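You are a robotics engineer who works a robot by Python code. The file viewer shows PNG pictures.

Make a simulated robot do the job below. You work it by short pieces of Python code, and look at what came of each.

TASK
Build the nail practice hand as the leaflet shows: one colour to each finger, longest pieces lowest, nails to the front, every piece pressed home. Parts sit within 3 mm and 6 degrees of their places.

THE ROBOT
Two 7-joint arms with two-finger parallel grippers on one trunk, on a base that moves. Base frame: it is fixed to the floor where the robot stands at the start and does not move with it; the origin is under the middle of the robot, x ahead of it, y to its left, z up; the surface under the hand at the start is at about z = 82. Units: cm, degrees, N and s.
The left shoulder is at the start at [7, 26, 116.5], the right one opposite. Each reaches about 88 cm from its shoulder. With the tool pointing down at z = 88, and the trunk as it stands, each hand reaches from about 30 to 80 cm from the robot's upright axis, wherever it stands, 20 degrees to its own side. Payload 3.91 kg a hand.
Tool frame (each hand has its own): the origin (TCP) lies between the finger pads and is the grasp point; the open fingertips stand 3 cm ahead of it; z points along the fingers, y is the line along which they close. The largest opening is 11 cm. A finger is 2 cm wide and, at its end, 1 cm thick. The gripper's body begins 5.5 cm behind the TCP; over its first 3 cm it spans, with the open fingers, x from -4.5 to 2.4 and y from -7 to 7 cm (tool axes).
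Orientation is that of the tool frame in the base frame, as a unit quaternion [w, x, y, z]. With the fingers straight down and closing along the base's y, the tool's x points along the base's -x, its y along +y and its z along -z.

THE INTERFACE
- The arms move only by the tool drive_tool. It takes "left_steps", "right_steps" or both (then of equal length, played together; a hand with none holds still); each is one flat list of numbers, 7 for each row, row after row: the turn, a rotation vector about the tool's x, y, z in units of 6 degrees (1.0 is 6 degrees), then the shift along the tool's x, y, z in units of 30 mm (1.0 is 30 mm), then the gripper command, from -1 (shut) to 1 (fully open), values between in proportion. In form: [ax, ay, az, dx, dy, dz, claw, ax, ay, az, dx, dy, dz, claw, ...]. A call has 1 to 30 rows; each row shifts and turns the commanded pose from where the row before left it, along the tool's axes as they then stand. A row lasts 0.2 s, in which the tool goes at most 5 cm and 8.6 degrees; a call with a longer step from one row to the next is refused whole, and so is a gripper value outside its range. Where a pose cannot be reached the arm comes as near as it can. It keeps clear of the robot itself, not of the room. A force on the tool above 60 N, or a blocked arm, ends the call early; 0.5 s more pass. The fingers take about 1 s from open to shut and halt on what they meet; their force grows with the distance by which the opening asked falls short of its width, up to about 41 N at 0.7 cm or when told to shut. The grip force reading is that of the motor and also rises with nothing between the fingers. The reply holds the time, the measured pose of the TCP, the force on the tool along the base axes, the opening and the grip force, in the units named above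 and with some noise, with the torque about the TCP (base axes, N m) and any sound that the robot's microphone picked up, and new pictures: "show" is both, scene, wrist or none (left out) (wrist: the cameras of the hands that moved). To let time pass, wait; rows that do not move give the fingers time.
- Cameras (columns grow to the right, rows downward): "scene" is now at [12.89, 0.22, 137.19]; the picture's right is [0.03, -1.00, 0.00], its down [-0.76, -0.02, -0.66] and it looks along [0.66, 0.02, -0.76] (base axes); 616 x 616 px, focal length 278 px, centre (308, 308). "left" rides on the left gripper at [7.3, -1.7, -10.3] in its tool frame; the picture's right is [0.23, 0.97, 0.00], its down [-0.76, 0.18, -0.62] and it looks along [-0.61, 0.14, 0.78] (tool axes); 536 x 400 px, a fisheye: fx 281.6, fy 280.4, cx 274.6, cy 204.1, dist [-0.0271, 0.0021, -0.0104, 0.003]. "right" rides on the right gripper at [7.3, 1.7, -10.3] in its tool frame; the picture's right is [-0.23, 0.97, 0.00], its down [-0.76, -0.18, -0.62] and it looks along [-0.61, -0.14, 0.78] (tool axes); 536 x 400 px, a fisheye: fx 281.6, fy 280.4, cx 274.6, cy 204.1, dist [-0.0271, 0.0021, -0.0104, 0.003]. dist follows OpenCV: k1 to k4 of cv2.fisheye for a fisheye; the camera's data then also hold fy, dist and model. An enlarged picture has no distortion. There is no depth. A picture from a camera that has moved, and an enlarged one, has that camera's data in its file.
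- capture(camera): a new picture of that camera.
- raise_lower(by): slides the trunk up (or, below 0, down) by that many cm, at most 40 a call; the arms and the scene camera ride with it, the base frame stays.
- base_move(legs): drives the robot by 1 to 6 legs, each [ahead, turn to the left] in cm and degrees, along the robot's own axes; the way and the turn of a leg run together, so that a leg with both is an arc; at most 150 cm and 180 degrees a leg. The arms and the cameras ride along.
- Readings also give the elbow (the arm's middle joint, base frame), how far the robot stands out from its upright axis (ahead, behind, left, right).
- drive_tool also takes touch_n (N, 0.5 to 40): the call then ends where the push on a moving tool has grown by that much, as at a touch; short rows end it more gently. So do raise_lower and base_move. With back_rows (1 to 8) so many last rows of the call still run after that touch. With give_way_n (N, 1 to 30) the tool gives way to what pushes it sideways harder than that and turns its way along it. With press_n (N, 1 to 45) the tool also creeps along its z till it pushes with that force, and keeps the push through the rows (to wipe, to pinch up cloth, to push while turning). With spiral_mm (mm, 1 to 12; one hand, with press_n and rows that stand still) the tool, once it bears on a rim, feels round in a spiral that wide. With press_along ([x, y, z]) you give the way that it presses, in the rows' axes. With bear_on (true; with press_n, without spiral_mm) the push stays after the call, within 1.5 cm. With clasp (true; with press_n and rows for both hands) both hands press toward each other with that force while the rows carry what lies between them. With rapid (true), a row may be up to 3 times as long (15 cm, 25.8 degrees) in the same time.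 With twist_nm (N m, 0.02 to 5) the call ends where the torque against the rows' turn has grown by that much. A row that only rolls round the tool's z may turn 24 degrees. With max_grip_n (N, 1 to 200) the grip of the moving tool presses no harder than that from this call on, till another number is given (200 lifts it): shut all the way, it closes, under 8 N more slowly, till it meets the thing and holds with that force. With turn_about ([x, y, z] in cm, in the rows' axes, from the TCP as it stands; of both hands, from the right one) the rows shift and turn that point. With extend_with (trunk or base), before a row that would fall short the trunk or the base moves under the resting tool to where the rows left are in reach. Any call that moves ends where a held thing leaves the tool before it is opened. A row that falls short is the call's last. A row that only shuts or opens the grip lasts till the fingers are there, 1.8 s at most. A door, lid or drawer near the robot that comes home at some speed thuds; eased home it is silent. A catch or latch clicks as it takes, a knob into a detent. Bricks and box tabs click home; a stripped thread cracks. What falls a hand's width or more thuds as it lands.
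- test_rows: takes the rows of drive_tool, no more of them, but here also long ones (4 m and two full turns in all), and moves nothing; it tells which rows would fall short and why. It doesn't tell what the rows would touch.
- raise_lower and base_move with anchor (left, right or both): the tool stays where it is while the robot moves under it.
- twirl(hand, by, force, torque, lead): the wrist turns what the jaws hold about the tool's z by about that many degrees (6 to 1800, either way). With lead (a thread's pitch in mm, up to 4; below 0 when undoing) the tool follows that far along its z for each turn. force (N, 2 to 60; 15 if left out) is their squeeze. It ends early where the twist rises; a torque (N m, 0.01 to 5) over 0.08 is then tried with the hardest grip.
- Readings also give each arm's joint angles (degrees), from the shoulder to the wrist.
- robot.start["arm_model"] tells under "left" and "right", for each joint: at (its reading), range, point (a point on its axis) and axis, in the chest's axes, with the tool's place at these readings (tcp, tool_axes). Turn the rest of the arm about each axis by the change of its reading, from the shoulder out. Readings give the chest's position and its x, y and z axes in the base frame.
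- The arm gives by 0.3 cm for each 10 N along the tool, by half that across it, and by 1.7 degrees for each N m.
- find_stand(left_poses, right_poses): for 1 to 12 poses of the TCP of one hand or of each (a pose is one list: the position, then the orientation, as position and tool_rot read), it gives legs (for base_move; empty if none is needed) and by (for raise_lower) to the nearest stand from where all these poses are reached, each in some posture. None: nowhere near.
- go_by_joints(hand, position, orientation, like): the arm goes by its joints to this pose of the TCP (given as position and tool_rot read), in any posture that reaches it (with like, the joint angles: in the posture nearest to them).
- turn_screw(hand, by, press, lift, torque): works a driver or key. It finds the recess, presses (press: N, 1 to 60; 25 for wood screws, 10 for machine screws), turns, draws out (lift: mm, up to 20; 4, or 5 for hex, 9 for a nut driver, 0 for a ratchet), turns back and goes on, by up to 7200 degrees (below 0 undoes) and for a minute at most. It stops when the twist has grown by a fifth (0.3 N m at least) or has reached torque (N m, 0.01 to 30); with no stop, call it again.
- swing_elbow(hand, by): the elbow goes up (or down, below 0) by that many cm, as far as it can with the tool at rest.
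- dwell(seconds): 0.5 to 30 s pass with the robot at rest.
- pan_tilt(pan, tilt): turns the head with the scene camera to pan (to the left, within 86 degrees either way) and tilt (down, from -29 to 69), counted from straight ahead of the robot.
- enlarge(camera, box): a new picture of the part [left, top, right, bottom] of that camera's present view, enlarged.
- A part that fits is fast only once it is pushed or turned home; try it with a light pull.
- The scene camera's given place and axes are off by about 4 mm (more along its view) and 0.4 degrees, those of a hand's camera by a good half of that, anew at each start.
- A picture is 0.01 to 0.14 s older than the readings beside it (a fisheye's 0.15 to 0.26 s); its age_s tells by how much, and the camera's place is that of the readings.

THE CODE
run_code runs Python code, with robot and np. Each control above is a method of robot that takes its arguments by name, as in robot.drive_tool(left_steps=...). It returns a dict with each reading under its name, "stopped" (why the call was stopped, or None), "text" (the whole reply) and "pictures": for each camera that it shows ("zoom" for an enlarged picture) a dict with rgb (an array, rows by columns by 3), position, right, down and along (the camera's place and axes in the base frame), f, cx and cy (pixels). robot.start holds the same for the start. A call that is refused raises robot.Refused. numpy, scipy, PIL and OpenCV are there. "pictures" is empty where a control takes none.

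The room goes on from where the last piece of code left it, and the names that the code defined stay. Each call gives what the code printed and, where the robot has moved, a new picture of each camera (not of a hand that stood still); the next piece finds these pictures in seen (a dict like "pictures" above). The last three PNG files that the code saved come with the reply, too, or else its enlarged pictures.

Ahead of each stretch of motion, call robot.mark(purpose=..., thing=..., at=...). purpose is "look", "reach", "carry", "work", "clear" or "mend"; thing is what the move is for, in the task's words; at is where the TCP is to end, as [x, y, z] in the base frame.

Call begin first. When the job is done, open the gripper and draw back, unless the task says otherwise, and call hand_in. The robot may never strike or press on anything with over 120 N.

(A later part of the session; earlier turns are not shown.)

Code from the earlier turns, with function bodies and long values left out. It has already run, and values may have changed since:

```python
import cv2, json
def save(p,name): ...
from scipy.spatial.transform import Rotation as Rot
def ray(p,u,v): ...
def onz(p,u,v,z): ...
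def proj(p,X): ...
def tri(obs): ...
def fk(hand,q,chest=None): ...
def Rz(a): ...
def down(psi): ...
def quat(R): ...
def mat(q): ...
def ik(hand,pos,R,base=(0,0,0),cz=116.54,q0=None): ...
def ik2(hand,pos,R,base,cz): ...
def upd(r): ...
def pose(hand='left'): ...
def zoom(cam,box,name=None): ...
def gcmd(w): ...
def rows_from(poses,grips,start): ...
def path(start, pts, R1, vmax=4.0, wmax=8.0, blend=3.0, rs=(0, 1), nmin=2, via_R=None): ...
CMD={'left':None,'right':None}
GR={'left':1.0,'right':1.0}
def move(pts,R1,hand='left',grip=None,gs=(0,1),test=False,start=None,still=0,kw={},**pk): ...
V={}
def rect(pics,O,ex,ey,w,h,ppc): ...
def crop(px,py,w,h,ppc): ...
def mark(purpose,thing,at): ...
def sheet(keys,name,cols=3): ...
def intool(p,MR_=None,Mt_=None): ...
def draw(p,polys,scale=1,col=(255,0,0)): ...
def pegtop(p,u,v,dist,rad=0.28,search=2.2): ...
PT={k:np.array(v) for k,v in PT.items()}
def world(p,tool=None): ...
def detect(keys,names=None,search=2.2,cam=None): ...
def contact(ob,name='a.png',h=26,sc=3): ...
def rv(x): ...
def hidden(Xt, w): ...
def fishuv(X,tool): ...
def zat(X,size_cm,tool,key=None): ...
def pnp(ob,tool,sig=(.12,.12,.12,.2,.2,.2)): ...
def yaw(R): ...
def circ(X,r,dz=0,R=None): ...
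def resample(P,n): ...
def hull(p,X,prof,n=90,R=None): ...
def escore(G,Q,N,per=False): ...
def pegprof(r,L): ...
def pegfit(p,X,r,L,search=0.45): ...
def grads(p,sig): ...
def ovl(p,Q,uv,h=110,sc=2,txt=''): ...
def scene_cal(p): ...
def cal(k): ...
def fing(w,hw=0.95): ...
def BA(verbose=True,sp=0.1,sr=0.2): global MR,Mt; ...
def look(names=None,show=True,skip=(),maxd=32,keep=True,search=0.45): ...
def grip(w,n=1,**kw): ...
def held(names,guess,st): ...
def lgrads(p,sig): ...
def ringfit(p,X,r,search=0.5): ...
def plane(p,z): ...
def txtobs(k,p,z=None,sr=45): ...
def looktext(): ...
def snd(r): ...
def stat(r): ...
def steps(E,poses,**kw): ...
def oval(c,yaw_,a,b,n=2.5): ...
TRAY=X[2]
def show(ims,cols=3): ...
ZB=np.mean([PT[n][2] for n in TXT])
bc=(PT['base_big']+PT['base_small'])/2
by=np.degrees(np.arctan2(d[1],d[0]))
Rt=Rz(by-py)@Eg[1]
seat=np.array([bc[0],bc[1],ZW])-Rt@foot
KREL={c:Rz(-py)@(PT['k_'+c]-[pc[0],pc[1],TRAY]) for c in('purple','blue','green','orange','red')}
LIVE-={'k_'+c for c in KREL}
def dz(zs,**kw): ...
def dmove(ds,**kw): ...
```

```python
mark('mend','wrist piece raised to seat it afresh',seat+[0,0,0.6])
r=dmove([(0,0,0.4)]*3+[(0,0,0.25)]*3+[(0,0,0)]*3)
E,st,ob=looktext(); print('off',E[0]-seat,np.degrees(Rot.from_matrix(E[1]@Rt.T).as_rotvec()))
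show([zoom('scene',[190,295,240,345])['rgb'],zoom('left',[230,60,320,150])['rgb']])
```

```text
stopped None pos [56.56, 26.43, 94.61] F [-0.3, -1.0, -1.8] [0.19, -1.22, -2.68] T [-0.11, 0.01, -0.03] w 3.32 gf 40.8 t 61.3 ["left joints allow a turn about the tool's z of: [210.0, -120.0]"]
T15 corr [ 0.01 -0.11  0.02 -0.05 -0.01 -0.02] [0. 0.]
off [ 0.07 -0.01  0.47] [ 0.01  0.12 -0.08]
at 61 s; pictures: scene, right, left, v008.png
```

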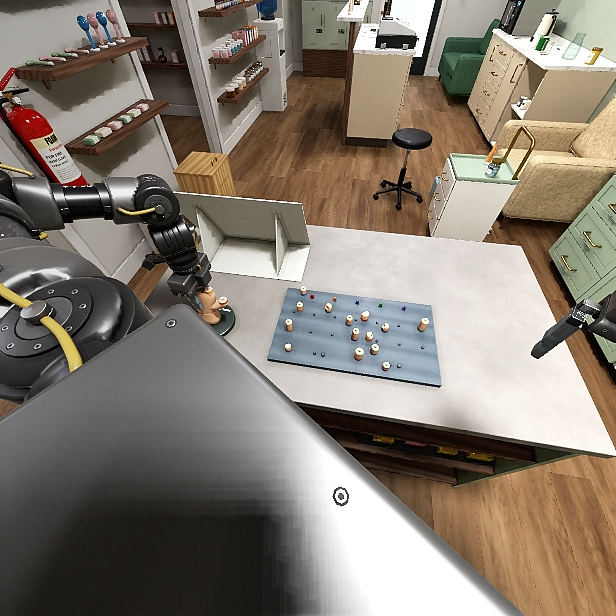

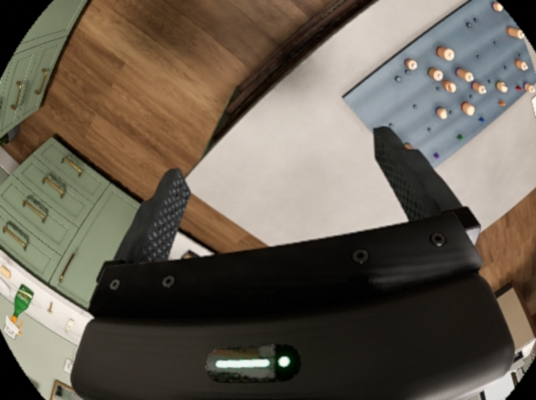

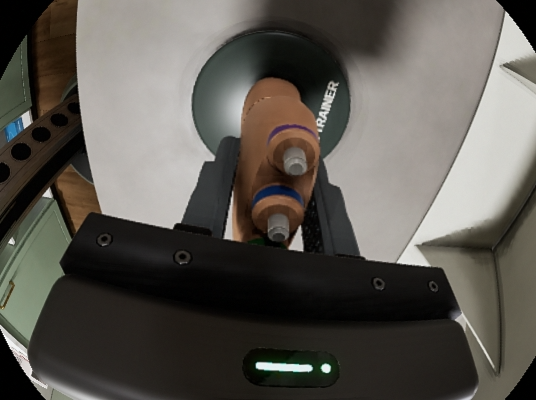

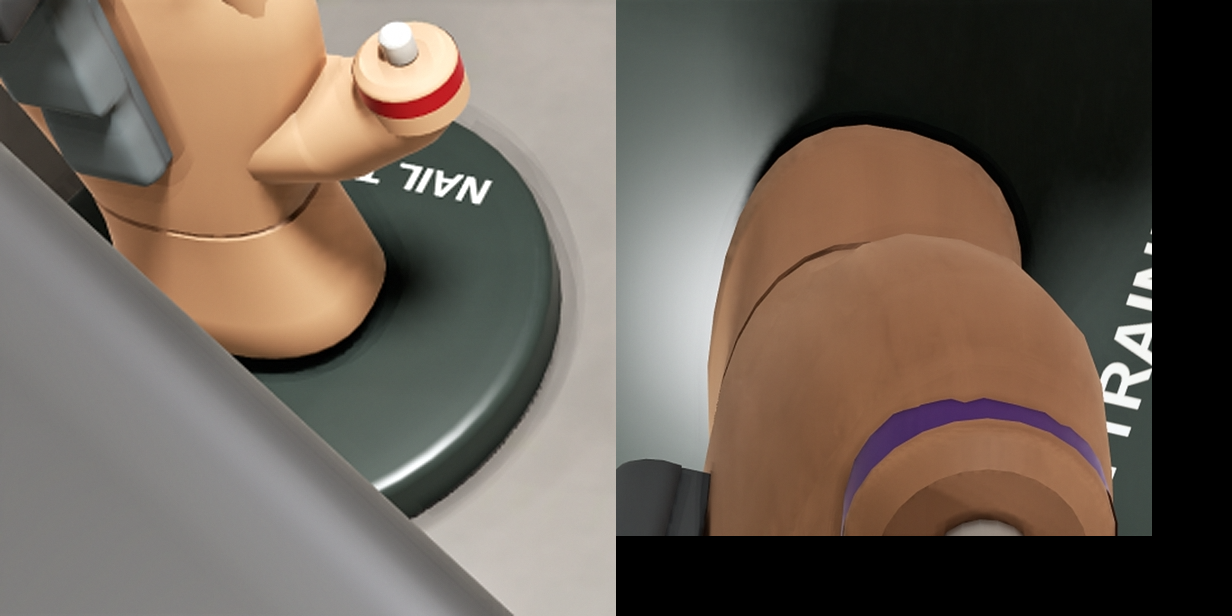

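```python
mark('mend','wrist piece pressed home again',seat)
r=dmove([(0,0,-0.2)]*2+[(0,0,-0.1)]*7+[(0,0,0)]*3)
show([zoom('scene',[190,295,240,345])['rgb']])
```

```text
stopped None pos [56.58, 26.36, 93.81] F [0.6, -1.0, 8.5] [0.28, -1.08, 8.33] T [-0.03, -0.06, -0.03] w 3.32 gf 40.8 t 63.8 ["left joints allow a turn about the tool's z of: [210.0, -120.0]"]
at 64 s; pictures: scene, left, v009.png
```

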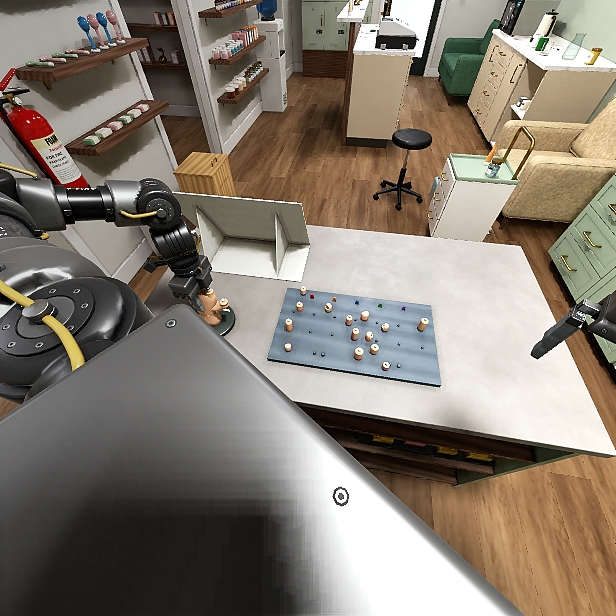

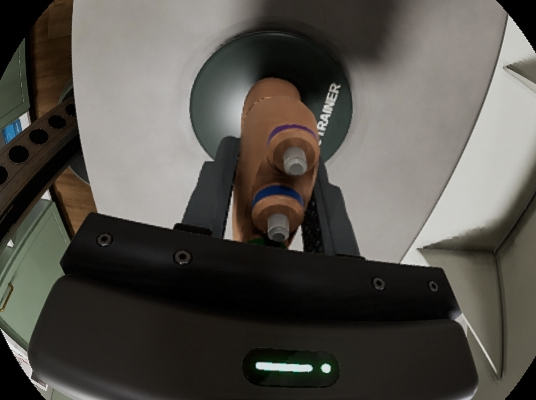

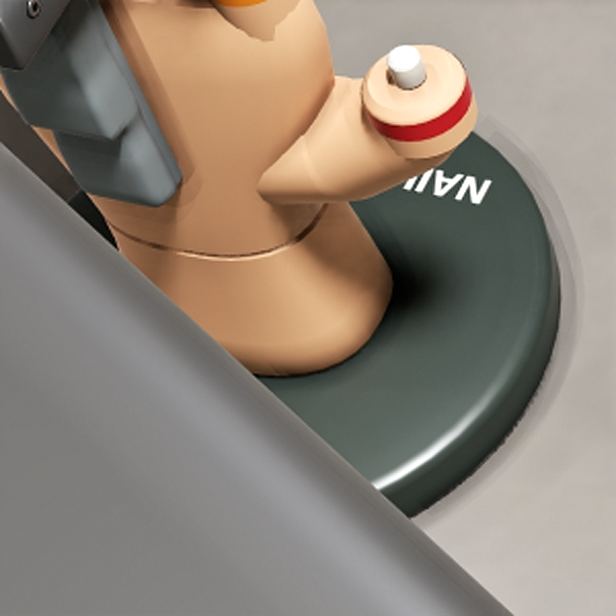

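```python
r=dmove([(0,0,-0.1)]*4+[(0,0,0)]*3)
```

```text
stopped None pos [56.57, 26.35, 93.81] F [0.7, 0.9, 18.8] [0.5, 1.45, 19.19] T [-0.02, 0.02, 0.0] w 3.32 gf 40.7 t 65.3 ["left joints allow a turn about the tool's z of: [210.0, -120.0]"]
at 65 s; pictures: scene
```

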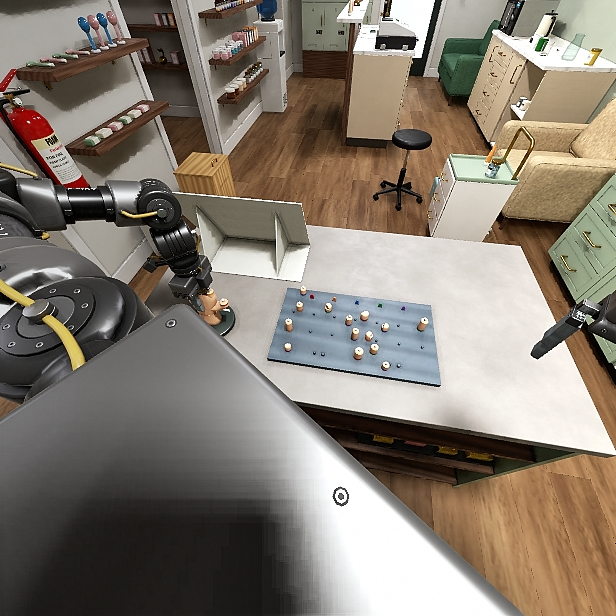

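```python
mark('mend','wrist piece drawn off its pegs to seat it afresh',seat+[0,0,1.4])
r=dmove([(0,0,0.4),(0,0,0.35)])
r=dmove([(0,0,0.3)]*6,touch_n=5)
E,st,ob=looktext(); print('off',E[0]-seat,np.degrees(Rot.from_matrix(E[1]@Rt.T).as_rotvec()))
show([zoom('scene',[190,295,240,345])['rgb'],zoom('left',[230,60,320,150])['rgb']])
```

```text
stopped None pos [56.61, 26.36, 93.82] F [-0.2, -0.8, -0.9] None T [-0.05, -0.02, 0.01] w 3.32 gf 40.9 t 65.9 ["left joints allow a turn about the tool's z of: [210.0, -120.0]"]
stopped None pos [56.58, 26.4, 95.61] F [0.0, 1.0, -2.8] None T [0.01, 0.02, 0.02] w 3.32 gf 40.9 t 67.5 ["left joints allow a turn about the tool's z of: [210.0, -120.0]"]
T16 corr [-0.09 -0.02 -0.06 -0.    0.07  0.  ] [0.01 0.01]
off [-0.01  0.05  1.39] [0.31 0.12 0.02]
at 68 s; pictures: scene, left, v010.png
```

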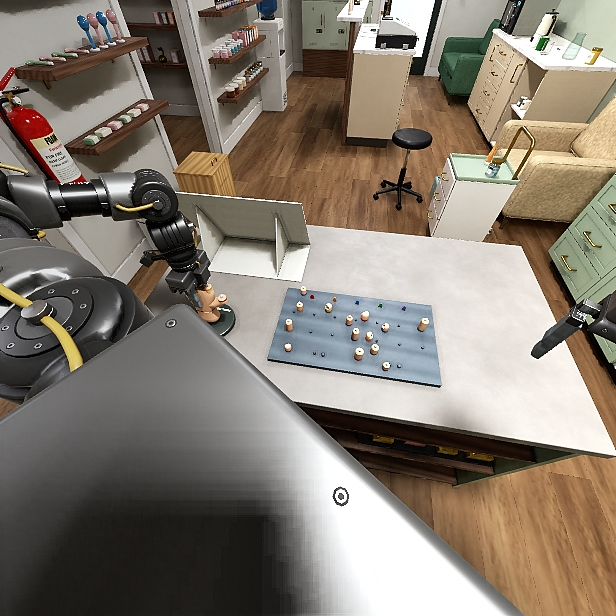

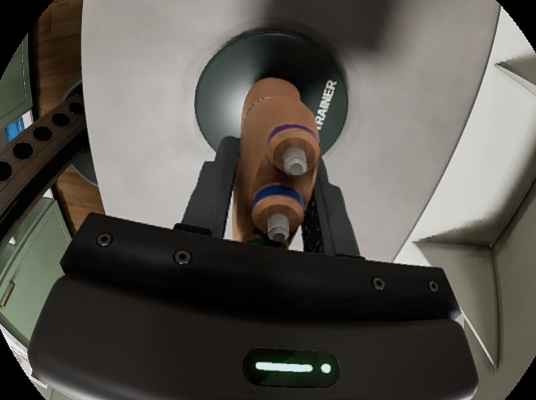

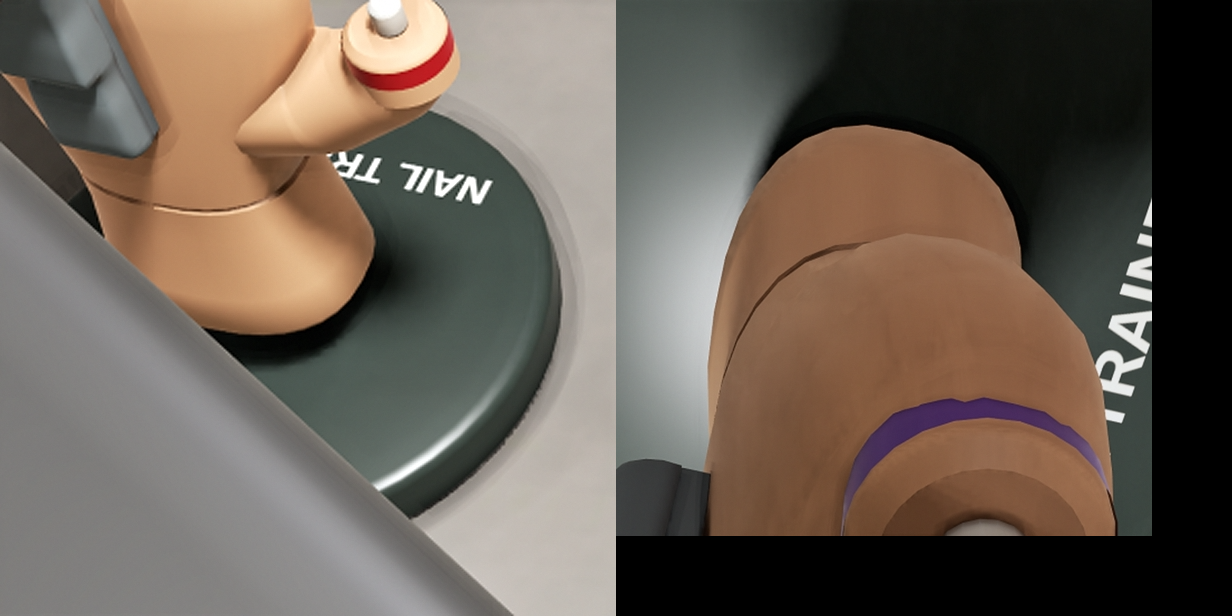

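```python
mark('mend','wrist piece pressed home again',seat)
r=steps(E,[(seat+[0,0,z],Rt) for z in(1.25,1.1)])
c=CMD['left']; E,st,ob=looktext(); E,x,res=pnp(ob,c,sig=(.1,.1,.1,.15,.15,.15)); off=E[0]-seat; print('off',off,np.degrees(Rot.from_matrix(E[1]@Rt.T).as_rotvec()))
if np.hypot(*off[:2])<0.15:
    r=steps(E,[(seat+[0,0,z],Rt) for z in(0.9,0.7,0.5,0.3,0.1,-0.05,-0.2,-0.35,-0.5,-0.65,-0.8)],touch_n=18)
    E,st,ob=looktext(); print('off',E[0]-seat,np.degrees(Rot.from_matrix(E[1]@Rt.T).as_rotvec()))
    show([zoom('scene',[190,295,240,345])['rgb']])
```

```text
stopped None pos [56.48, 26.32, 95.08] F [0.4, 0.3, -1.8] None T [-0.01, 0.0, -0.03] w 3.32 gf 41.3 t 68.4 ["left joints allow a turn about the tool's z of: [210.0, -120.0]"]
T17 corr [ 0.08 -0.12  0.08 -0.07 -0.06 -0.03] [0.01 0.01]
off [ 0.03 -0.06  1.12] [-0.02 -0.02 -0.02]
stopped None pos [56.54, 26.47, 93.85] F [-0.1, 0.1, 9.1] None T [0.16, 0.03, 0.04] w 3.32 gf 40.8 t 70.7 ["left joints allow a turn about the tool's z of: [210.0, -120.0]"]
T18 corr [-0.02 -0.21  0.05 -0.1  -0.   -0.05] [0. 0.]
off [ 0.02 -0.08 -0.26] [ 0.3  -0.19  0.06]
at 71 s; pictures: scene, left, v011.png
```

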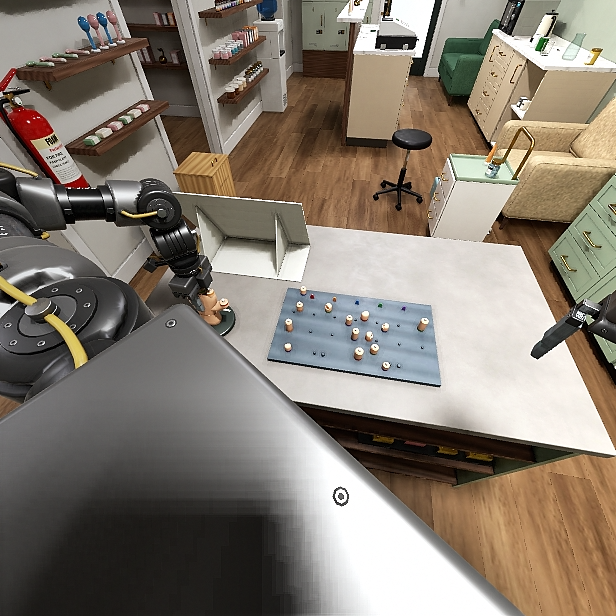

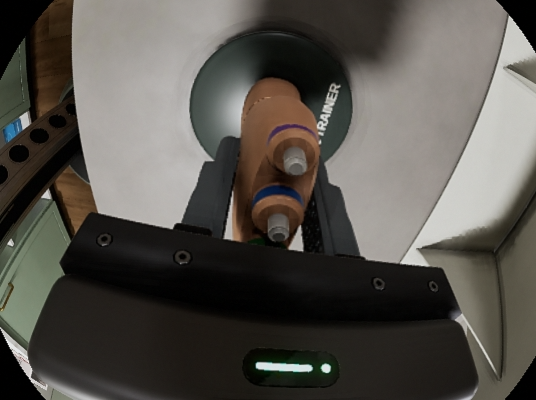

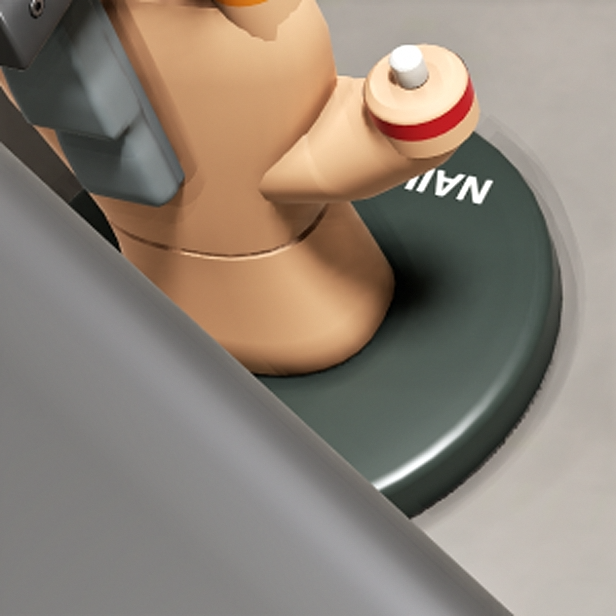

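```python
r=dmove([(0,0,-0.1)]*5+[(0,0,0)]*4)
print(r['text'])
```

```text
stopped None pos [56.53, 26.46, 93.85] F [-0.7, 3.7, 21.2] [-0.82, 3.37, 21.91] T [0.1, 0.12, 0.01] w 3.32 gf 40.9 t 72.6 ["left joints allow a turn about the tool's z of: [210.0, -120.0]"]
clock: 72.6
left_position: [56.53, 26.46, 93.85]
left_tool_rot: [0.001, 0.685, 0.728, 0.005]
left_ft_force: [-0.7, 3.7, 21.2]
left_mean force: [-0.82, 3.37, 21.91]
left_wrist_torque: [0.1, 0.12, 0.01]
left_gripper_width: 3.32
left_gripper_force: 40.9
left_joint angles: [90.6, 96.5, -111.1, 114.2, -70.9, -8.7, 44.3]
left_elbow: [39.59, 40.12, 128.42]
right_position: [43.08, -44.39, 120.06]
right_tool_rot: [0.001, 0.213, 0.977, 0.001]
right_ft_force: [0.0, 0.3, -0.8]
right_mean force: [-0.05, -0.08, 0.24]
right_wrist_torque: [-0.01, 0.02, -0.01]
right_gripper_width: 11.02
right_gripper_force: 0.1
right_joint angles: [130.3, 16.2, -111.4, 115.8, -64.5, 30.7, -170.8]
right_elbow: [26.48, -61.54, 152.6]
left joints allow a turn about the tool's z of: [210.0, -120.0]
trunk travel left (down, up): [-80.5, 13.5]
robot x, y, heading: [7.91, -15.55, -24.6]
stands out: [48.8, 28.4, 70.2, 41.0]
chest position: [7.51, -15.78, 129.55]
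chest axes: [[0.9092, -0.4163, 0.0012], [0.4163, 0.9092, 0.0017], [-0.0018, -0.0011, 1.0]]
head pan, tilt: [42.0, 52.0]
at 73 s; pictures: scene
```

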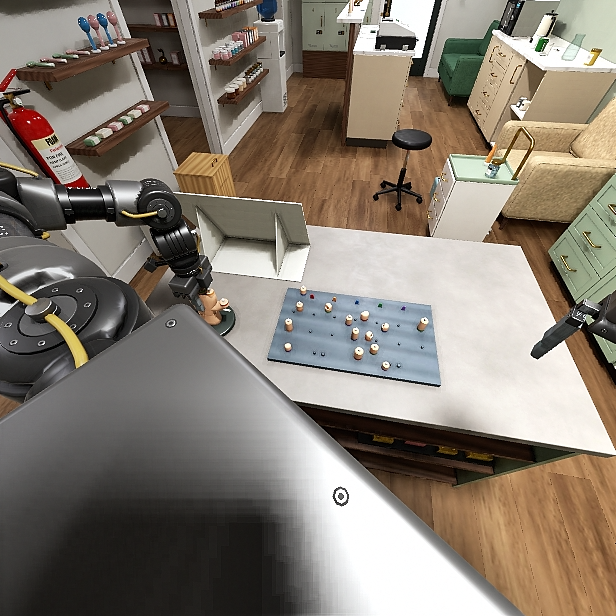

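```python
from scipy.interpolate import PchipInterpolator
from matplotlib.path import Path as MP
```

```text
Traceback (most recent call last):
  File "code55", line 3, in <module>
    from matplotlib.path import Path as MP
ModuleNotFoundError: No module named 'matplotlib'
at 73 s; pictures: none, as the robot has not moved
```

```python
from scipy.interpolate import PchipInterpolator
U=np.array([np.cos(np.radians(by)),np.sin(np.radians(by)),0]); Nn=np.array([U[1],-U[0],0])
def tilt(th): return down(by-180)@Rot.from_euler('y',-th,degrees=True).as_matrix()
print(tilt(54)[:,2],tilt(54)[:,0])
palm2=np.array([(2.7,88),(3.6,90.5),(4.3,93),(4.45,96),(4.3,96.7),(3.7,97.4),(1.5,98.1),(-0.8,98.5),(-1.5,98.5),(-3.7,98.1),(-4.4,97.3),(-6.7,94.6),(-7.4,93.8),(-7.4,92),(-2.7,88)],np.float32)
gb=np.array([(x,-5.5) for x in np.linspace(-4.5,2.4,15)]+[(-4.6,z) for z in np.linspace(-6,-14,9)]+[(5.3,-11.7),(9,-8.9),(10.5,-10.9),(4.4,-8.5),(-5.5,-18),(-6,-22)])
def clear(p,R):
    W=p+gb[:,:1]*R[:,0]+gb[:,1:]*R[:,2]; uz=np.c_[(W-np.r_[bc[:2],0])@U,W[:,2]]
    return min(-cv2.pointPolygonTest(palm2,(float(a),float(b)),True) for a,b in uz),uz[:,1].min()
WP=np.array([(0,93.9,0),(1.2,95.0,7),(4.2,93.6,30),(5.4,90.2,49),(4.7,88.25,54)])
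f_=PchipInterpolator([0,2,6,10,12.5],WP)
side=[(np.r_[bc[:2],0]+U*a+[0,0,b],tilt(c)) for a,b,c in f_(np.r_[np.arange(1,12),11.9,12.5])]
print([np.round(clear(*s),1).tolist() for s in side])
fin=(np.r_[bc[:2],0]+U*3.2+[0,0,87.2],tilt(54)); print(clear(*fin))
E,st,ob=looktext(); Ec=(E[0]-[0,0,1.0],E[1])
t=robot.test_rows(left_steps=rows_from([E]+side+[fin],[GR['left']]*(len(side)+2),Ec)); print(t['text'])
```

```text
[ 0.05 -0.81 -0.59] [-0.03  0.59 -0.81]
[[1.7, 100.0], [2.3, 100.2], [2.4, 99.8], [2.5, 99.0], [2.5, 98.1], [2.5, 96.8], [2.4, 95.0], [2.3, 92.9], [2.3, 90.9], [2.4, 89.2], [2.4, 87.9], [2.3, 86.8], [2.1, 86.2]]
(0.6500781144532378, np.float64(85.11218080905101))
T19 corr [-0.01 -0.21  0.05 -0.1  -0.01 -0.05] [0. 0.]
every row is in reach
at 73 s; pictures: scene, 206_zoom.png
```

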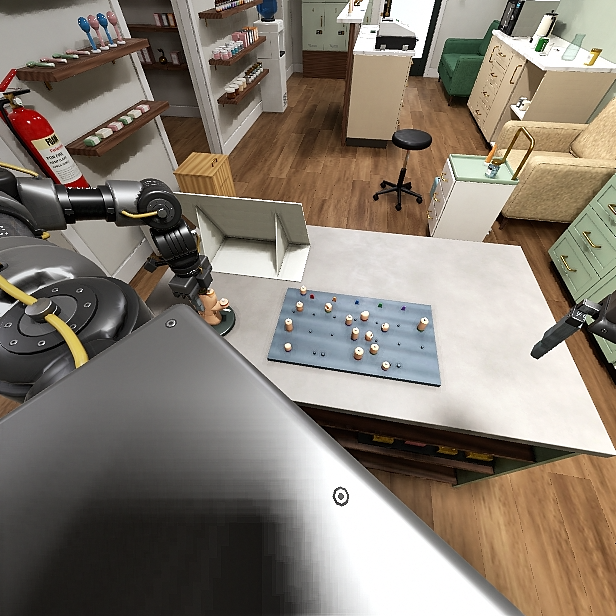

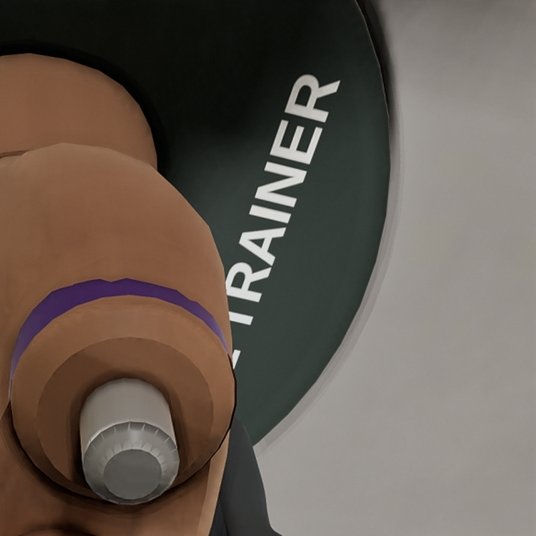

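```python
mark('mend','wrist piece, grip from the side',fin[0])
r=dmove([(0,0,0.45),(0,0,0.4)])
r=grip(6.4)
E,st,ob=looktext(); print(E[0]-seat)
r=steps(E,side)
print(pose()[0]-side[-1][0],r['left_joint angles'])
show([zoom('scene',[140,250,250,360])['rgb']])
```

```text
stopped None pos [56.57, 26.49, 93.86] F [-0.3, -0.6, 2.7] None T [0.07, 0.0, -0.03] w 3.32 gf 41.4 t 73.4 ["left joints allow a turn about the tool's z of: [210.0, -120.0]"]
grip None w 6.43 gf 0.2 F [-0.6, 0.9, 0.3] pos [56.65, 26.56, 93.91] []
T20 corr [-0.04 -0.18  0.03 -0.08  0.01 -0.05] [0. 0.]
[ 0.11  0.04 -0.22]
stopped None pos [56.22, 31.22, 88.04] F [0.3, 0.3, -0.1] None T [-0.01, 0.01, -0.02] w 6.43 gf 0.0 t 80.2 ["left joints allow a turn about the tool's z of: [230.0, -110.0]"]
[-0.06  0.12 -0.21] [11.7, 89.1, -89.6, 70.6, 31.5, 62.2, 55.2]
at 80 s; pictures: scene, left, v012.png
```

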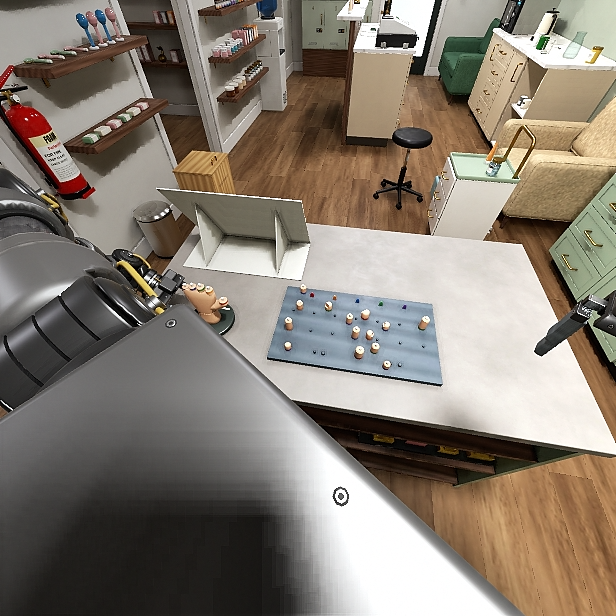

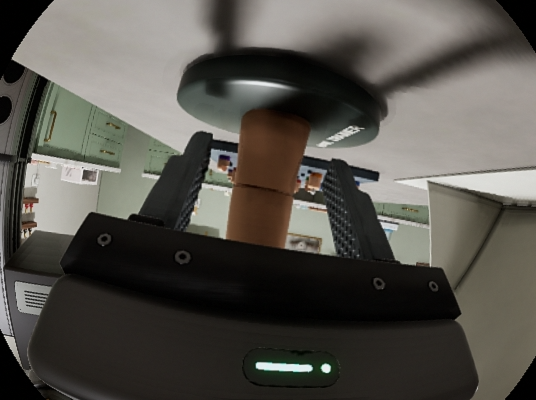

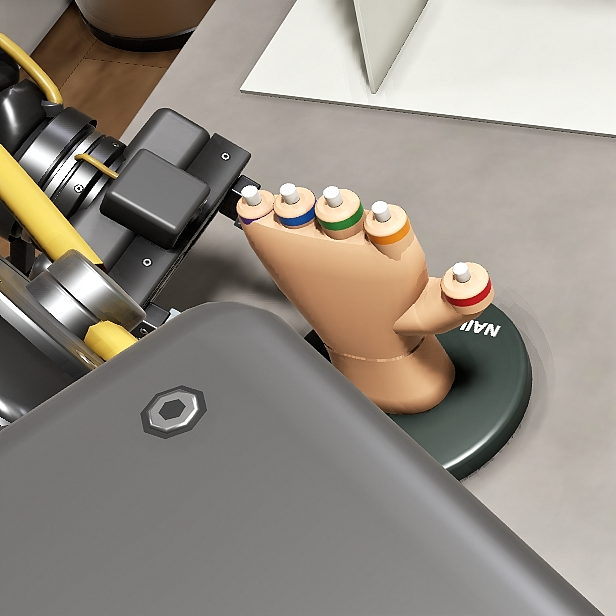

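```python
V['side']=zoom('left',[170,35,390,215])
tool=CMD['left']
def wr(): return [oval(np.r_[bc[:2],87.95],by,2.7,1.85),oval(np.r_[bc[:2],ZB],by,3.0,2.15),circ(np.r_[bc[:2],ZB-0.3],6.6)]
show([draw(world(V['side'],tool),wr(),1.8),draw(world(V['side'],pose()),wr(),1.8)])
```

```text
at 80 s; pictures: v013.png
```

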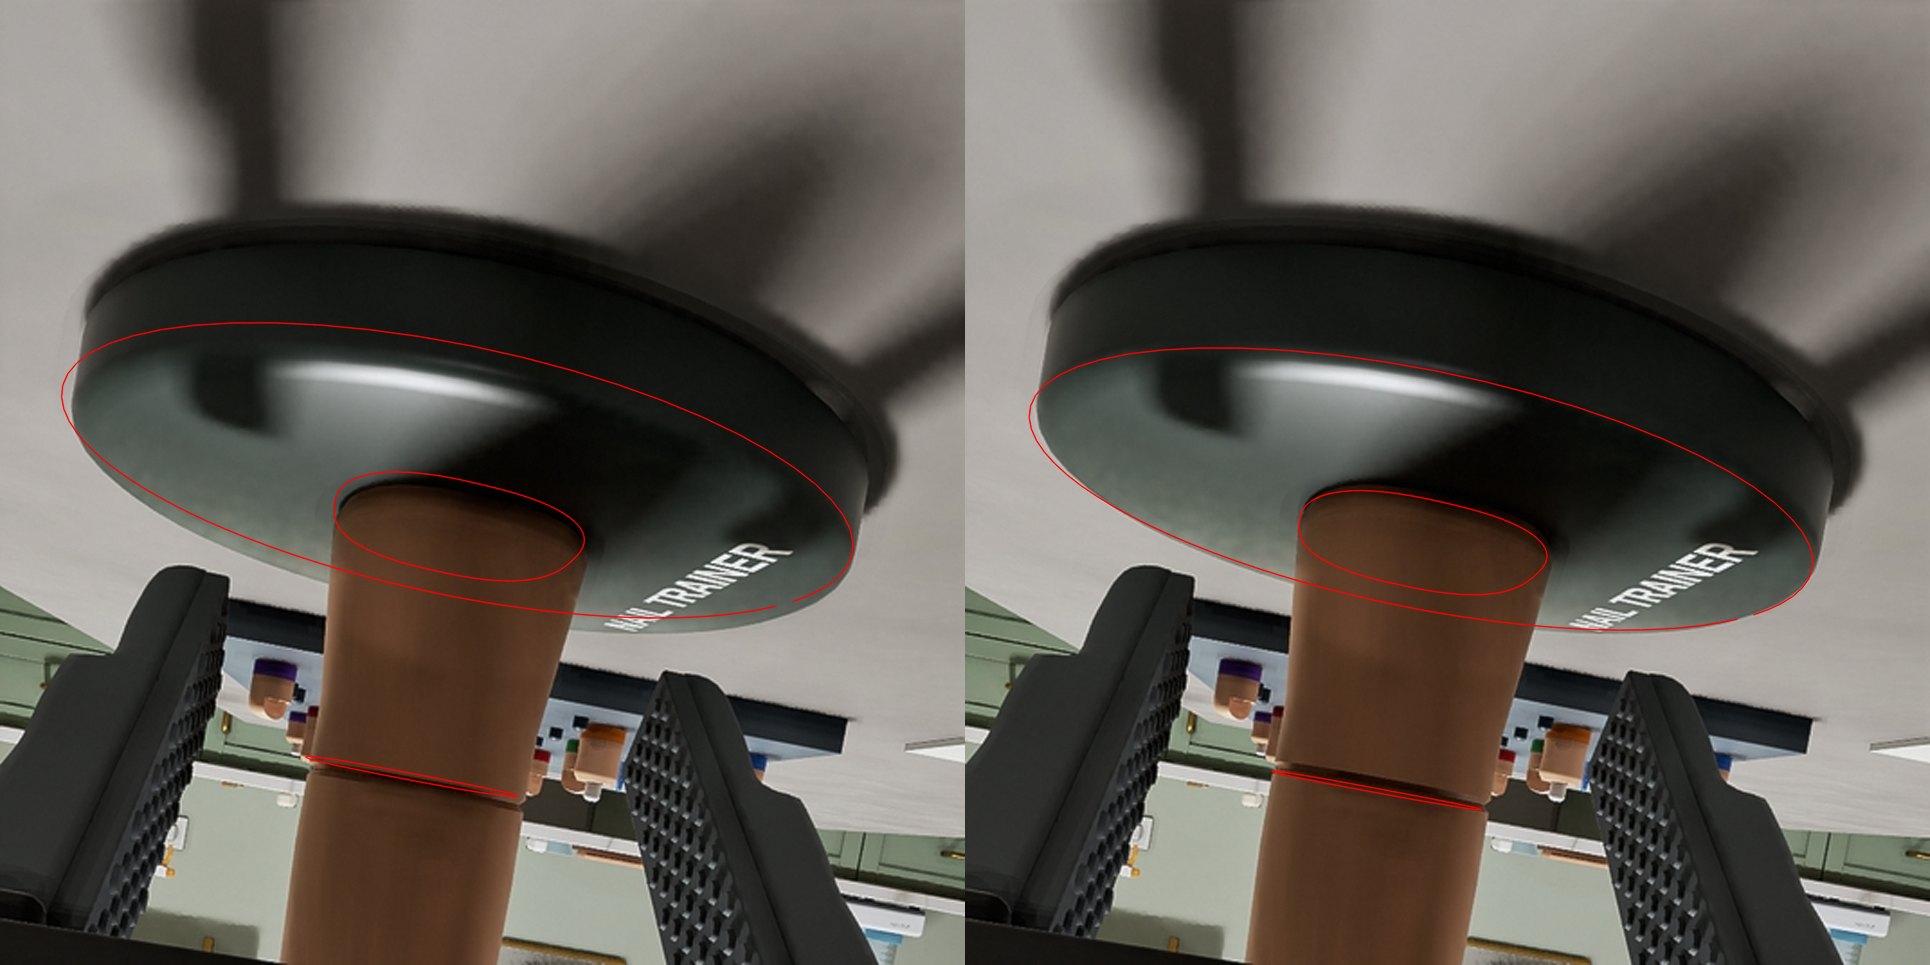

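```python
fin=(np.r_[bc[:2],0]+U*2.9+[0,0,87.15],tilt(54)); P0=pose()
r=steps(P0,[(P0[0]+(fin[0]-P0[0])*s,fin[1]) for s in(0.3,0.6,0.85,1.0)],touch_n=4)
if not r['stopped']:
    r=grip(0,max_grip_n=40)
    r=dmove([(0,0,-0.1)]*5+[(0,0,0)]*3)
```

```text
stopped None pos [56.31, 29.31, 87.19] F [0.4, 0.1, 0.4] None T [-0.03, -0.01, -0.02] w 6.43 gf 0.1 t 81.5 ["left joints allow a turn about the tool's z of: [220.0, -120.0]"]
grip None w 3.97 gf 40.9 F [2.7, -0.2, 0.1] pos [56.49, 29.24, 87.16] ['heard: snap']
stopped None pos [56.49, 29.24, 87.15] F [-0.4, -0.4, 8.0] [0.04, -0.09, 8.73] T [-0.04, 0.03, 0.04] w 3.97 gf 40.7 t 84.2 ["left joints allow a turn about the tool's z of: [220.0, -120.0]"]
at 84 s; pictures: scene, left
```

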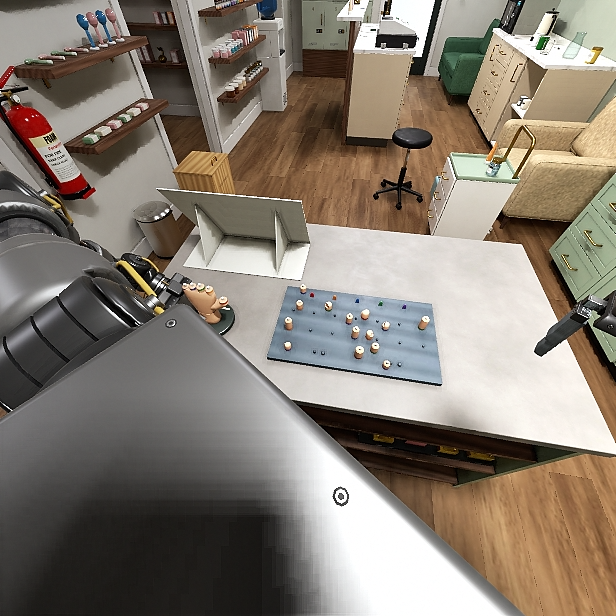

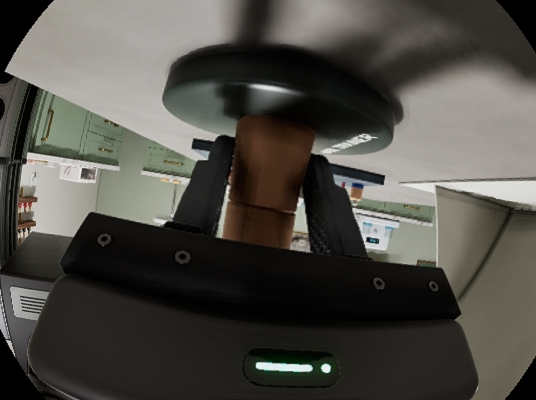

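```python
mark('mend','wrist piece, light pull to try the joint',fin[0]+[0,0,0.2])
a=zoom('left',[170,35,390,215])
r=dmove([(0,0,0.25),(0,0,0.2),(0,0,0.15),(0,0,0.15),(0,0,0.1)]+[(0,0,0)]*3)
b=zoom('left',[170,35,390,215]); show([a['rgb'],b['rgb'],zoom('scene',[190,295,240,345])['rgb']])
```

```text
stopped None pos [56.33, 29.31, 87.73] F [-1.2, -0.4, -2.1] [-0.13, -0.92, -8.06] T [0.09, -0.01, 0.0] w 3.97 gf 41.2 t 86.1 ["left joints allow a turn about the tool's z of: [220.0, -120.0]", 'heard: pop']
at 86 s; pictures: scene, left, v014.png
```

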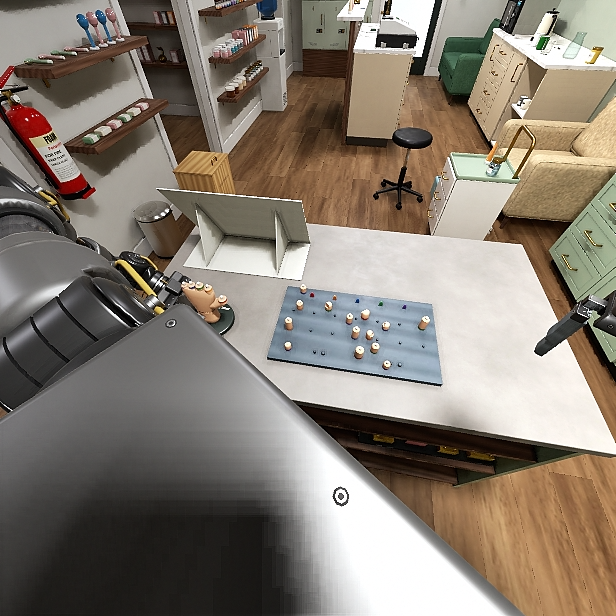

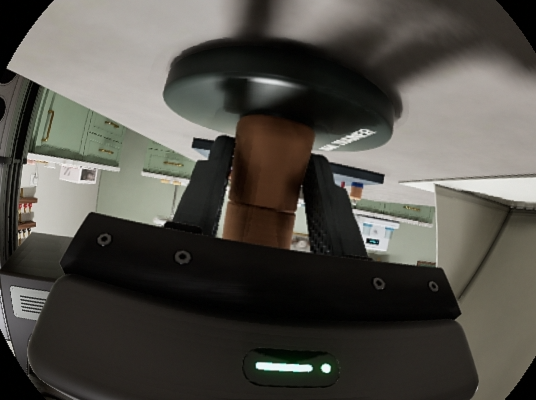

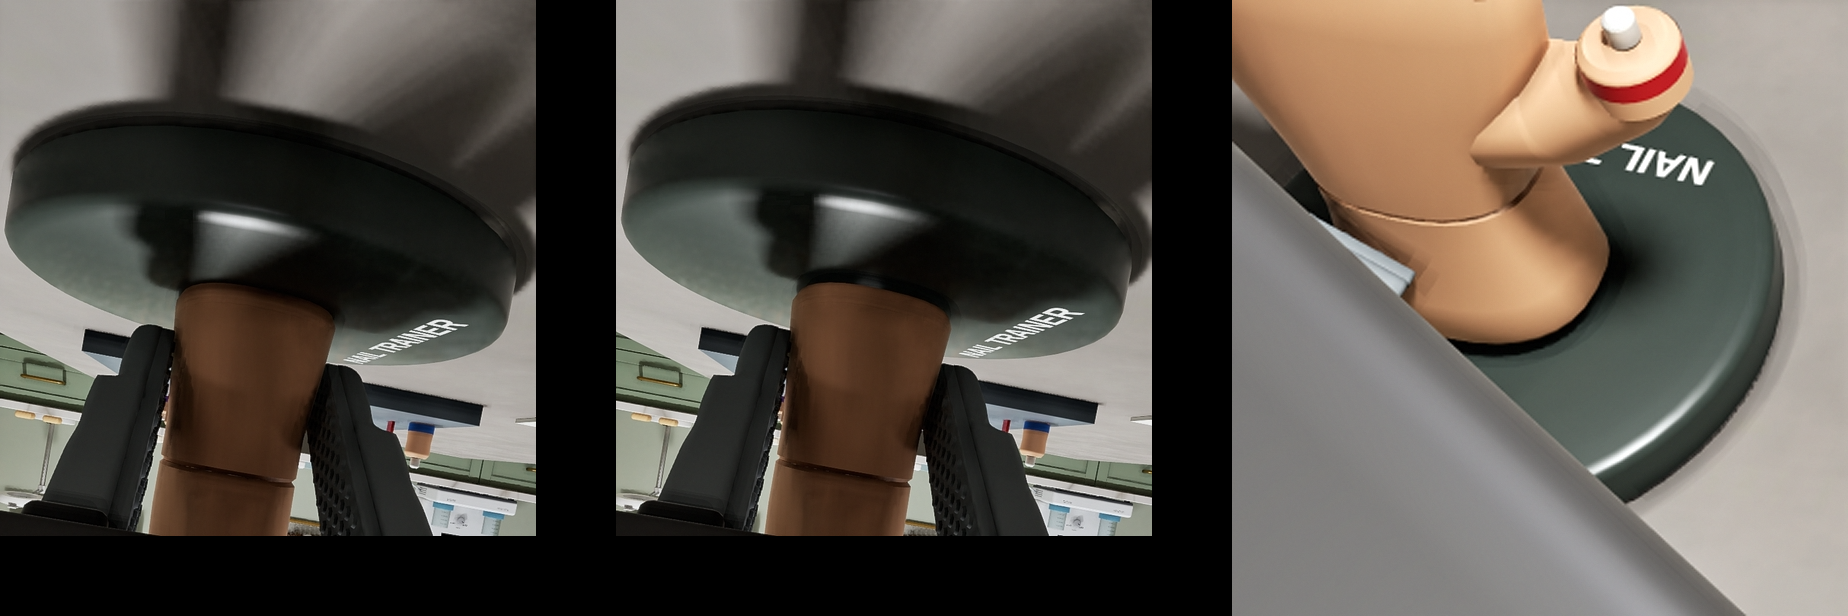

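```python
mark('mend','wrist piece pressed home again',fin[0])
r=dmove([(0.05,0,-0.2),(0,0,-0.15),(0,0,-0.1),(0,0,0),(0,0,0)])
for i in range(6):
    if 'snap' in r['text']: break
    r=dmove([(0,0,-0.1),(0,0,0),(0,0,0)])
```

```text
stopped None pos [56.59, 29.37, 87.2] F [2.4, -0.3, 0.5] [1.35, -0.62, -0.6] T [0.08, -0.03, 0.03] w 3.97 gf 41.0 t 87.1 ["left joints allow a turn about the tool's z of: [220.0, -120.0]", 'heard: snap']
at 87 s; pictures: scene, left
```

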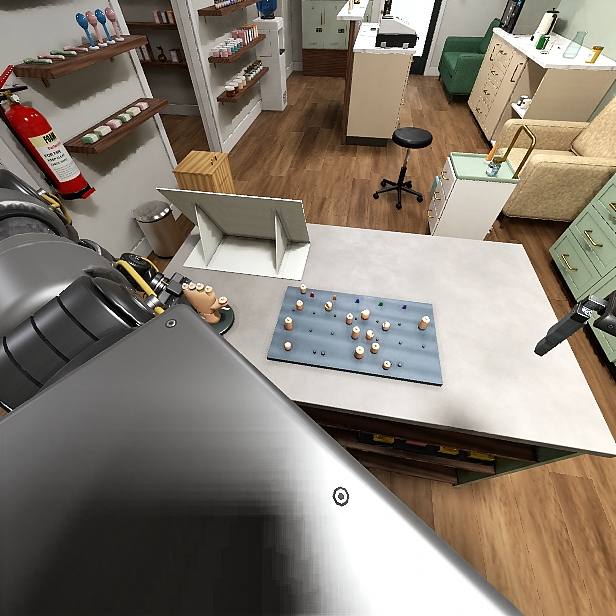

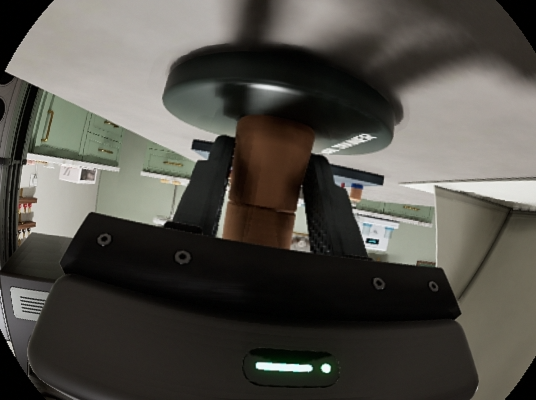

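```python
J=np.r_[bc[:2],ZB]
def mom(r):
    F=np.array(r.get('left_mean force',r['left_ft_force'])); return np.array(r['left_wrist_torque'])+np.cross((np.array(r['left_position'])-J)/100,F)
mark('mend','wrist piece, try that the joint bears the fitting load',fin[0])
tot=0
for i in range(6):
    a=0.2; w=-U*a; d=np.cross(np.radians(w),pose()[0]-J)+[0,0,-0.1*(i==0)]
    r=dmove([list(d)+list(w),(0,0,0),(0,0,0),(0,0,0)]); tot+=a; M=mom(r); print(tot,M)
    if 'pop' in r['text'] or np.linalg.norm(M[:2])>0.5: break
```

```text
stopped None pos [56.6, 29.37, 87.2] F [0.4, -0.4, 3.0] [0.22, -0.78, 3.03] T [0.01, 0.02, 0.03] w 3.97 gf 40.7 t 88.0 ["left joints allow a turn about the tool's z of: [220.0, -120.0]"]
0.2 [0.13 0.03 0.02]
stopped None pos [56.6, 29.37, 87.2] F [1.0, -1.1, 3.3] [0.13, -0.7, 3.56] T [0.04, 0.04, 0.06] w 3.97 gf 41.4 t 88.9 ["left joints allow a turn about the tool's z of: [220.0, -120.0]"]
0.4 [0.17 0.04 0.06]
stopped None pos [56.59, 29.37, 87.2] F [-0.5, -0.5, 6.7] [0.85, -0.52, 5.71] T [-0.05, 0.26, 0.01] w 3.97 gf 40.6 t 89.8 ["left joints allow a turn about the tool's z of: [220.0, -120.0]"]
0.6000000000000001 [ 0.14  0.29 -0.02]
stopped None pos [56.59, 29.37, 87.2] F [1.1, -0.6, 6.0] [1.09, -0.68, 6.09] T [-0.1, 0.28, 0.01] w 3.97 gf 41.3 t 90.7 ["left joints allow a turn about the tool's z of: [220.0, -120.0]"]
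0.8 [ 0.1   0.32 -0.02]
stopped None pos [56.59, 29.37, 87.2] F [3.2, 0.3, 6.3] [2.7, 0.47, 5.97] T [-0.09, 0.27, 0.02] w 3.97 gf 40.6 t 91.6 ["left joints allow a turn about the tool's z of: [220.0, -120.0]"]
1.0 [ 0.07  0.36 -0.06]
stopped None pos [56.59, 29.37, 87.2] F [4.6, -0.1, 4.3] [4.02, 0.1, 3.47] T [-0.16, 0.51, -0.02] w 3.97 gf 41.4 t 92.5 ["left joints allow a turn about the tool's z of: [220.0, -120.0]"]
1.2 [-0.06  0.65 -0.14]
at 93 s; pictures: scene
```

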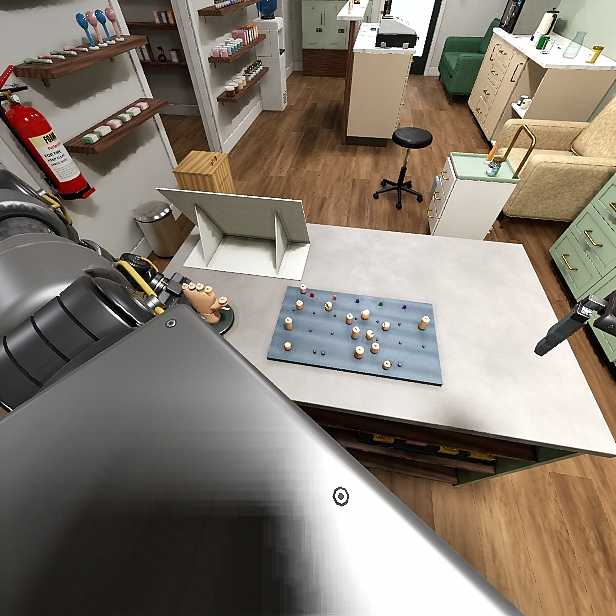

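```python
def spl(start,wps,vmax=4.0,wmax=8.0):
    W=[start]+wps; Rf=W[-1][1]
    Y=np.array([np.r_[p,np.degrees(Rot.from_matrix(R@Rf.T).as_rotvec())] for p,R in W])
    cost=lambda Y: np.maximum(np.linalg.norm(np.diff(Y[:,:3],axis=0),axis=1)/vmax,np.linalg.norm(np.diff(Y[:,3:],axis=0),axis=1)/wmax)+1e-6
    s=np.r_[0,np.cumsum(cost(Y))]; f=PchipInterpolator(s,Y); u=np.linspace(0,s[-1],500); c=np.r_[0,np.cumsum(cost(f(u)))]
    n=int(np.ceil(c[-1]+1.1)); w=np.ones(n); w[0]=0.55; w[-1]=0.4
    return [(y[:3],rv(y[3:])@Rf) for y in f(np.interp(np.cumsum(w)/w.sum()*c[-1],c,u))]
def run(start,ps,grip=None,gs=(0,1),test=False,**kw):
    n=len(ps); g1=GR['left'] if grip is None else grip
    gr=[GR['left']+(g1-GR['left'])*np.clip(((i+1)/n-gs[0])/(gs[1]-gs[0]),0,1) for i in range(n)]; rows=rows_from(ps,gr,start)
    if test: t=robot.test_rows(left_steps=rows[:210]); print(n,t['text'][:400]); return 'every row' in t['text']
    for i in range(0,n,30):
        r=upd(robot.drive_tool(left_steps=rows[i*7:(i+30)*7],**kw))
        if r['stopped']: break
    GR['left']=g1; CMD['left']=None if r['stopped'] else ps[-1]; p,R=pose()
    print('n',n,'t',r['clock'],'err',p-ps[-1][0],np.degrees(Rot.from_matrix(R@ps[-1][1].T).as_rotvec()),'F',r['left_ft_force'],'w',r['left_gripper_width'],'q',r['left_joint angles'],'cz',r['chest position'][2],snd(r))
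    return r
COL=('red','orange','green','blue','purple')
ZF=87.95
for c in COL: PT['K_'+c]=np.r_[bc[:2],ZF]+Rz(by)@KREL[c]
ONTRAY={n:PT[n] for n in LIVE}
for n,(u,v,k) in dict(purple_tip=(135,425,'s1'),green_tip=(374,194,'s1'),red_tip=(148,211,'s2'),orange_tip=(174,331,'s2'),blue_tip=(270,279,'s2')).items(): ONTRAY[n]=onz(cal(k),u,v,TRAY+0.2); ONTRAY[n][2]=TRAY+2.6
for n,(u,v,k) in dict(red_nail=(277,123,'s1'),orange_nail=(410,139,'s1'),blue_nail=(544,156,'s1'),green_nail=(241,145,'s2'),purple_nail=(380,163,'s2')).items(): ONTRAY[n]=onz(cal(k),u,v,TRAY); ONTRAY[n][2]=TRAY+1.8
for n in ONTRAY: print(n,ONTRAY[n])
def room(n,psi,w=3.0,ztip=None,c=None):
    ztip=ztip or TRAY+0.35; out=[]; c=ONTRAY[n] if c is None else c
    for m,X in ONTRAY.items():
        if m==n: continue
        d=down(psi).T@(X-c); th=1.0 if X[2]+0.2<ztip+1.9 else 1.8
        out.append((np.hypot(max(abs(d[0])-1.15,0),max(abs(d[1])-w/2-th,0))-(0.65 if 'nail' in m else 1.03),m))
    return min(out)
PSI=by-180
for n in ONTRAY:
    if 'prox' in n or 'mid' in n: print(n,[('%.1f'%room(n,PSI+a)[0]) for a in(-30,-15,0,15,30)],room(n,PSI)[1])
B0=np.r_[bc[:2],0]; X=PT['red_prox']
wps=[(B0+U*5.2+[0,0,89],tilt(53)),(B0+U*5.8+[0,0,94.5],tilt(36)),(B0+U*3+[0,0,101],tilt(14)),(B0-U*6+[0,0,103.5],tilt(0)),(np.r_[X[0],X[1]+5,98],tilt(0)),(np.r_[X[:2],93.5],tilt(0)),(np.r_[X[:2],91.3],tilt(0))]
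ps=spl(pose(),wps); print([np.round(clear(*s),1).tolist() for s in ps[:14]]); ok=run(pose(),ps,test=True)
```

```text
green_mid [ 59.76 -20.83  86.83]
orange_prox [60.09  3.39 87.99]
green_prox [ 71.14 -32.58  88.32]
orange_mid [67.84  2.8  86.58]
blue_mid [74.15  3.66 86.67]
purple_mid [ 55.91 -24.45  86.13]
blue_prox [ 62.51 -15.    88.03]
red_prox [ 57.03 -17.11  87.47]
purple_prox [ 66.88 -12.43  87.23]
purple_tip [53.68  1.48 85.91]
green_tip [69.88 -5.6  85.91]
red_tip [ 70.15 -16.51  85.91]
orange_tip [ 63.56 -18.91  85.91]
blue_tip [ 67.84 -22.83  85.91]
red_nail [73.15  0.52 85.11]
orange_nail [74.12 -6.46 85.11]
blue_nail [ 75.03 -13.38  85.11]
green_nail [ 75.88 -20.34  85.11]
purple_nail [ 76.76 -27.26  85.11]
green_mid ['0.2', '0.5', '-0.2', '-0.1', '-0.1'] orange_tip
orange_prox ['2.7', '2.3', '2.2', '2.4', '2.2'] purple_tip
green_prox ['5.5', '4.9', '4.5', '4.3', '4.5'] purple_nail
orange_mid ['2.1', '1.8', '2.0', '1.9', '1.9'] blue_mid
blue_mid ['1.4', '1.5', '1.3', '0.9', '0.3'] red_nail
purple_mid ['2.8', '2.1', '1.3', '0.8', '0.9'] green_mid
blue_prox ['0.8', '1.3', '0.7', '0.6', '0.7'] purple_prox
red_prox ['0.2', '0.9', '1.3', '1.5', '1.4'] blue_prox
purple_prox ['0.8', '1.3', '0.7', '0.6', '0.7'] blue_prox
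[[2.1, 86.4], [2.9, 90.9], [3.9, 94.8], [5.3, 98.9], [6.9, 102.6], [8.5, 105.3], [9.4, 107.4], [10.2, 108.7], [10.9, 109.0], [11.9, 108.8], [13.8, 108.5], [14.8, 108.1], [16.4, 107.5], [18.6, 106.8]]
20 left hand would fall short: row 17, 18, 19, 20 (row 17: joint 1, 2 at its end (1 is at the shoulder); short by 2.9 cm and 0.0 degrees; another posture of the arm reaches the last pose; with extend_with the robot looks for a place from which the rows are in reach)
at 93 s; pictures: scene
```

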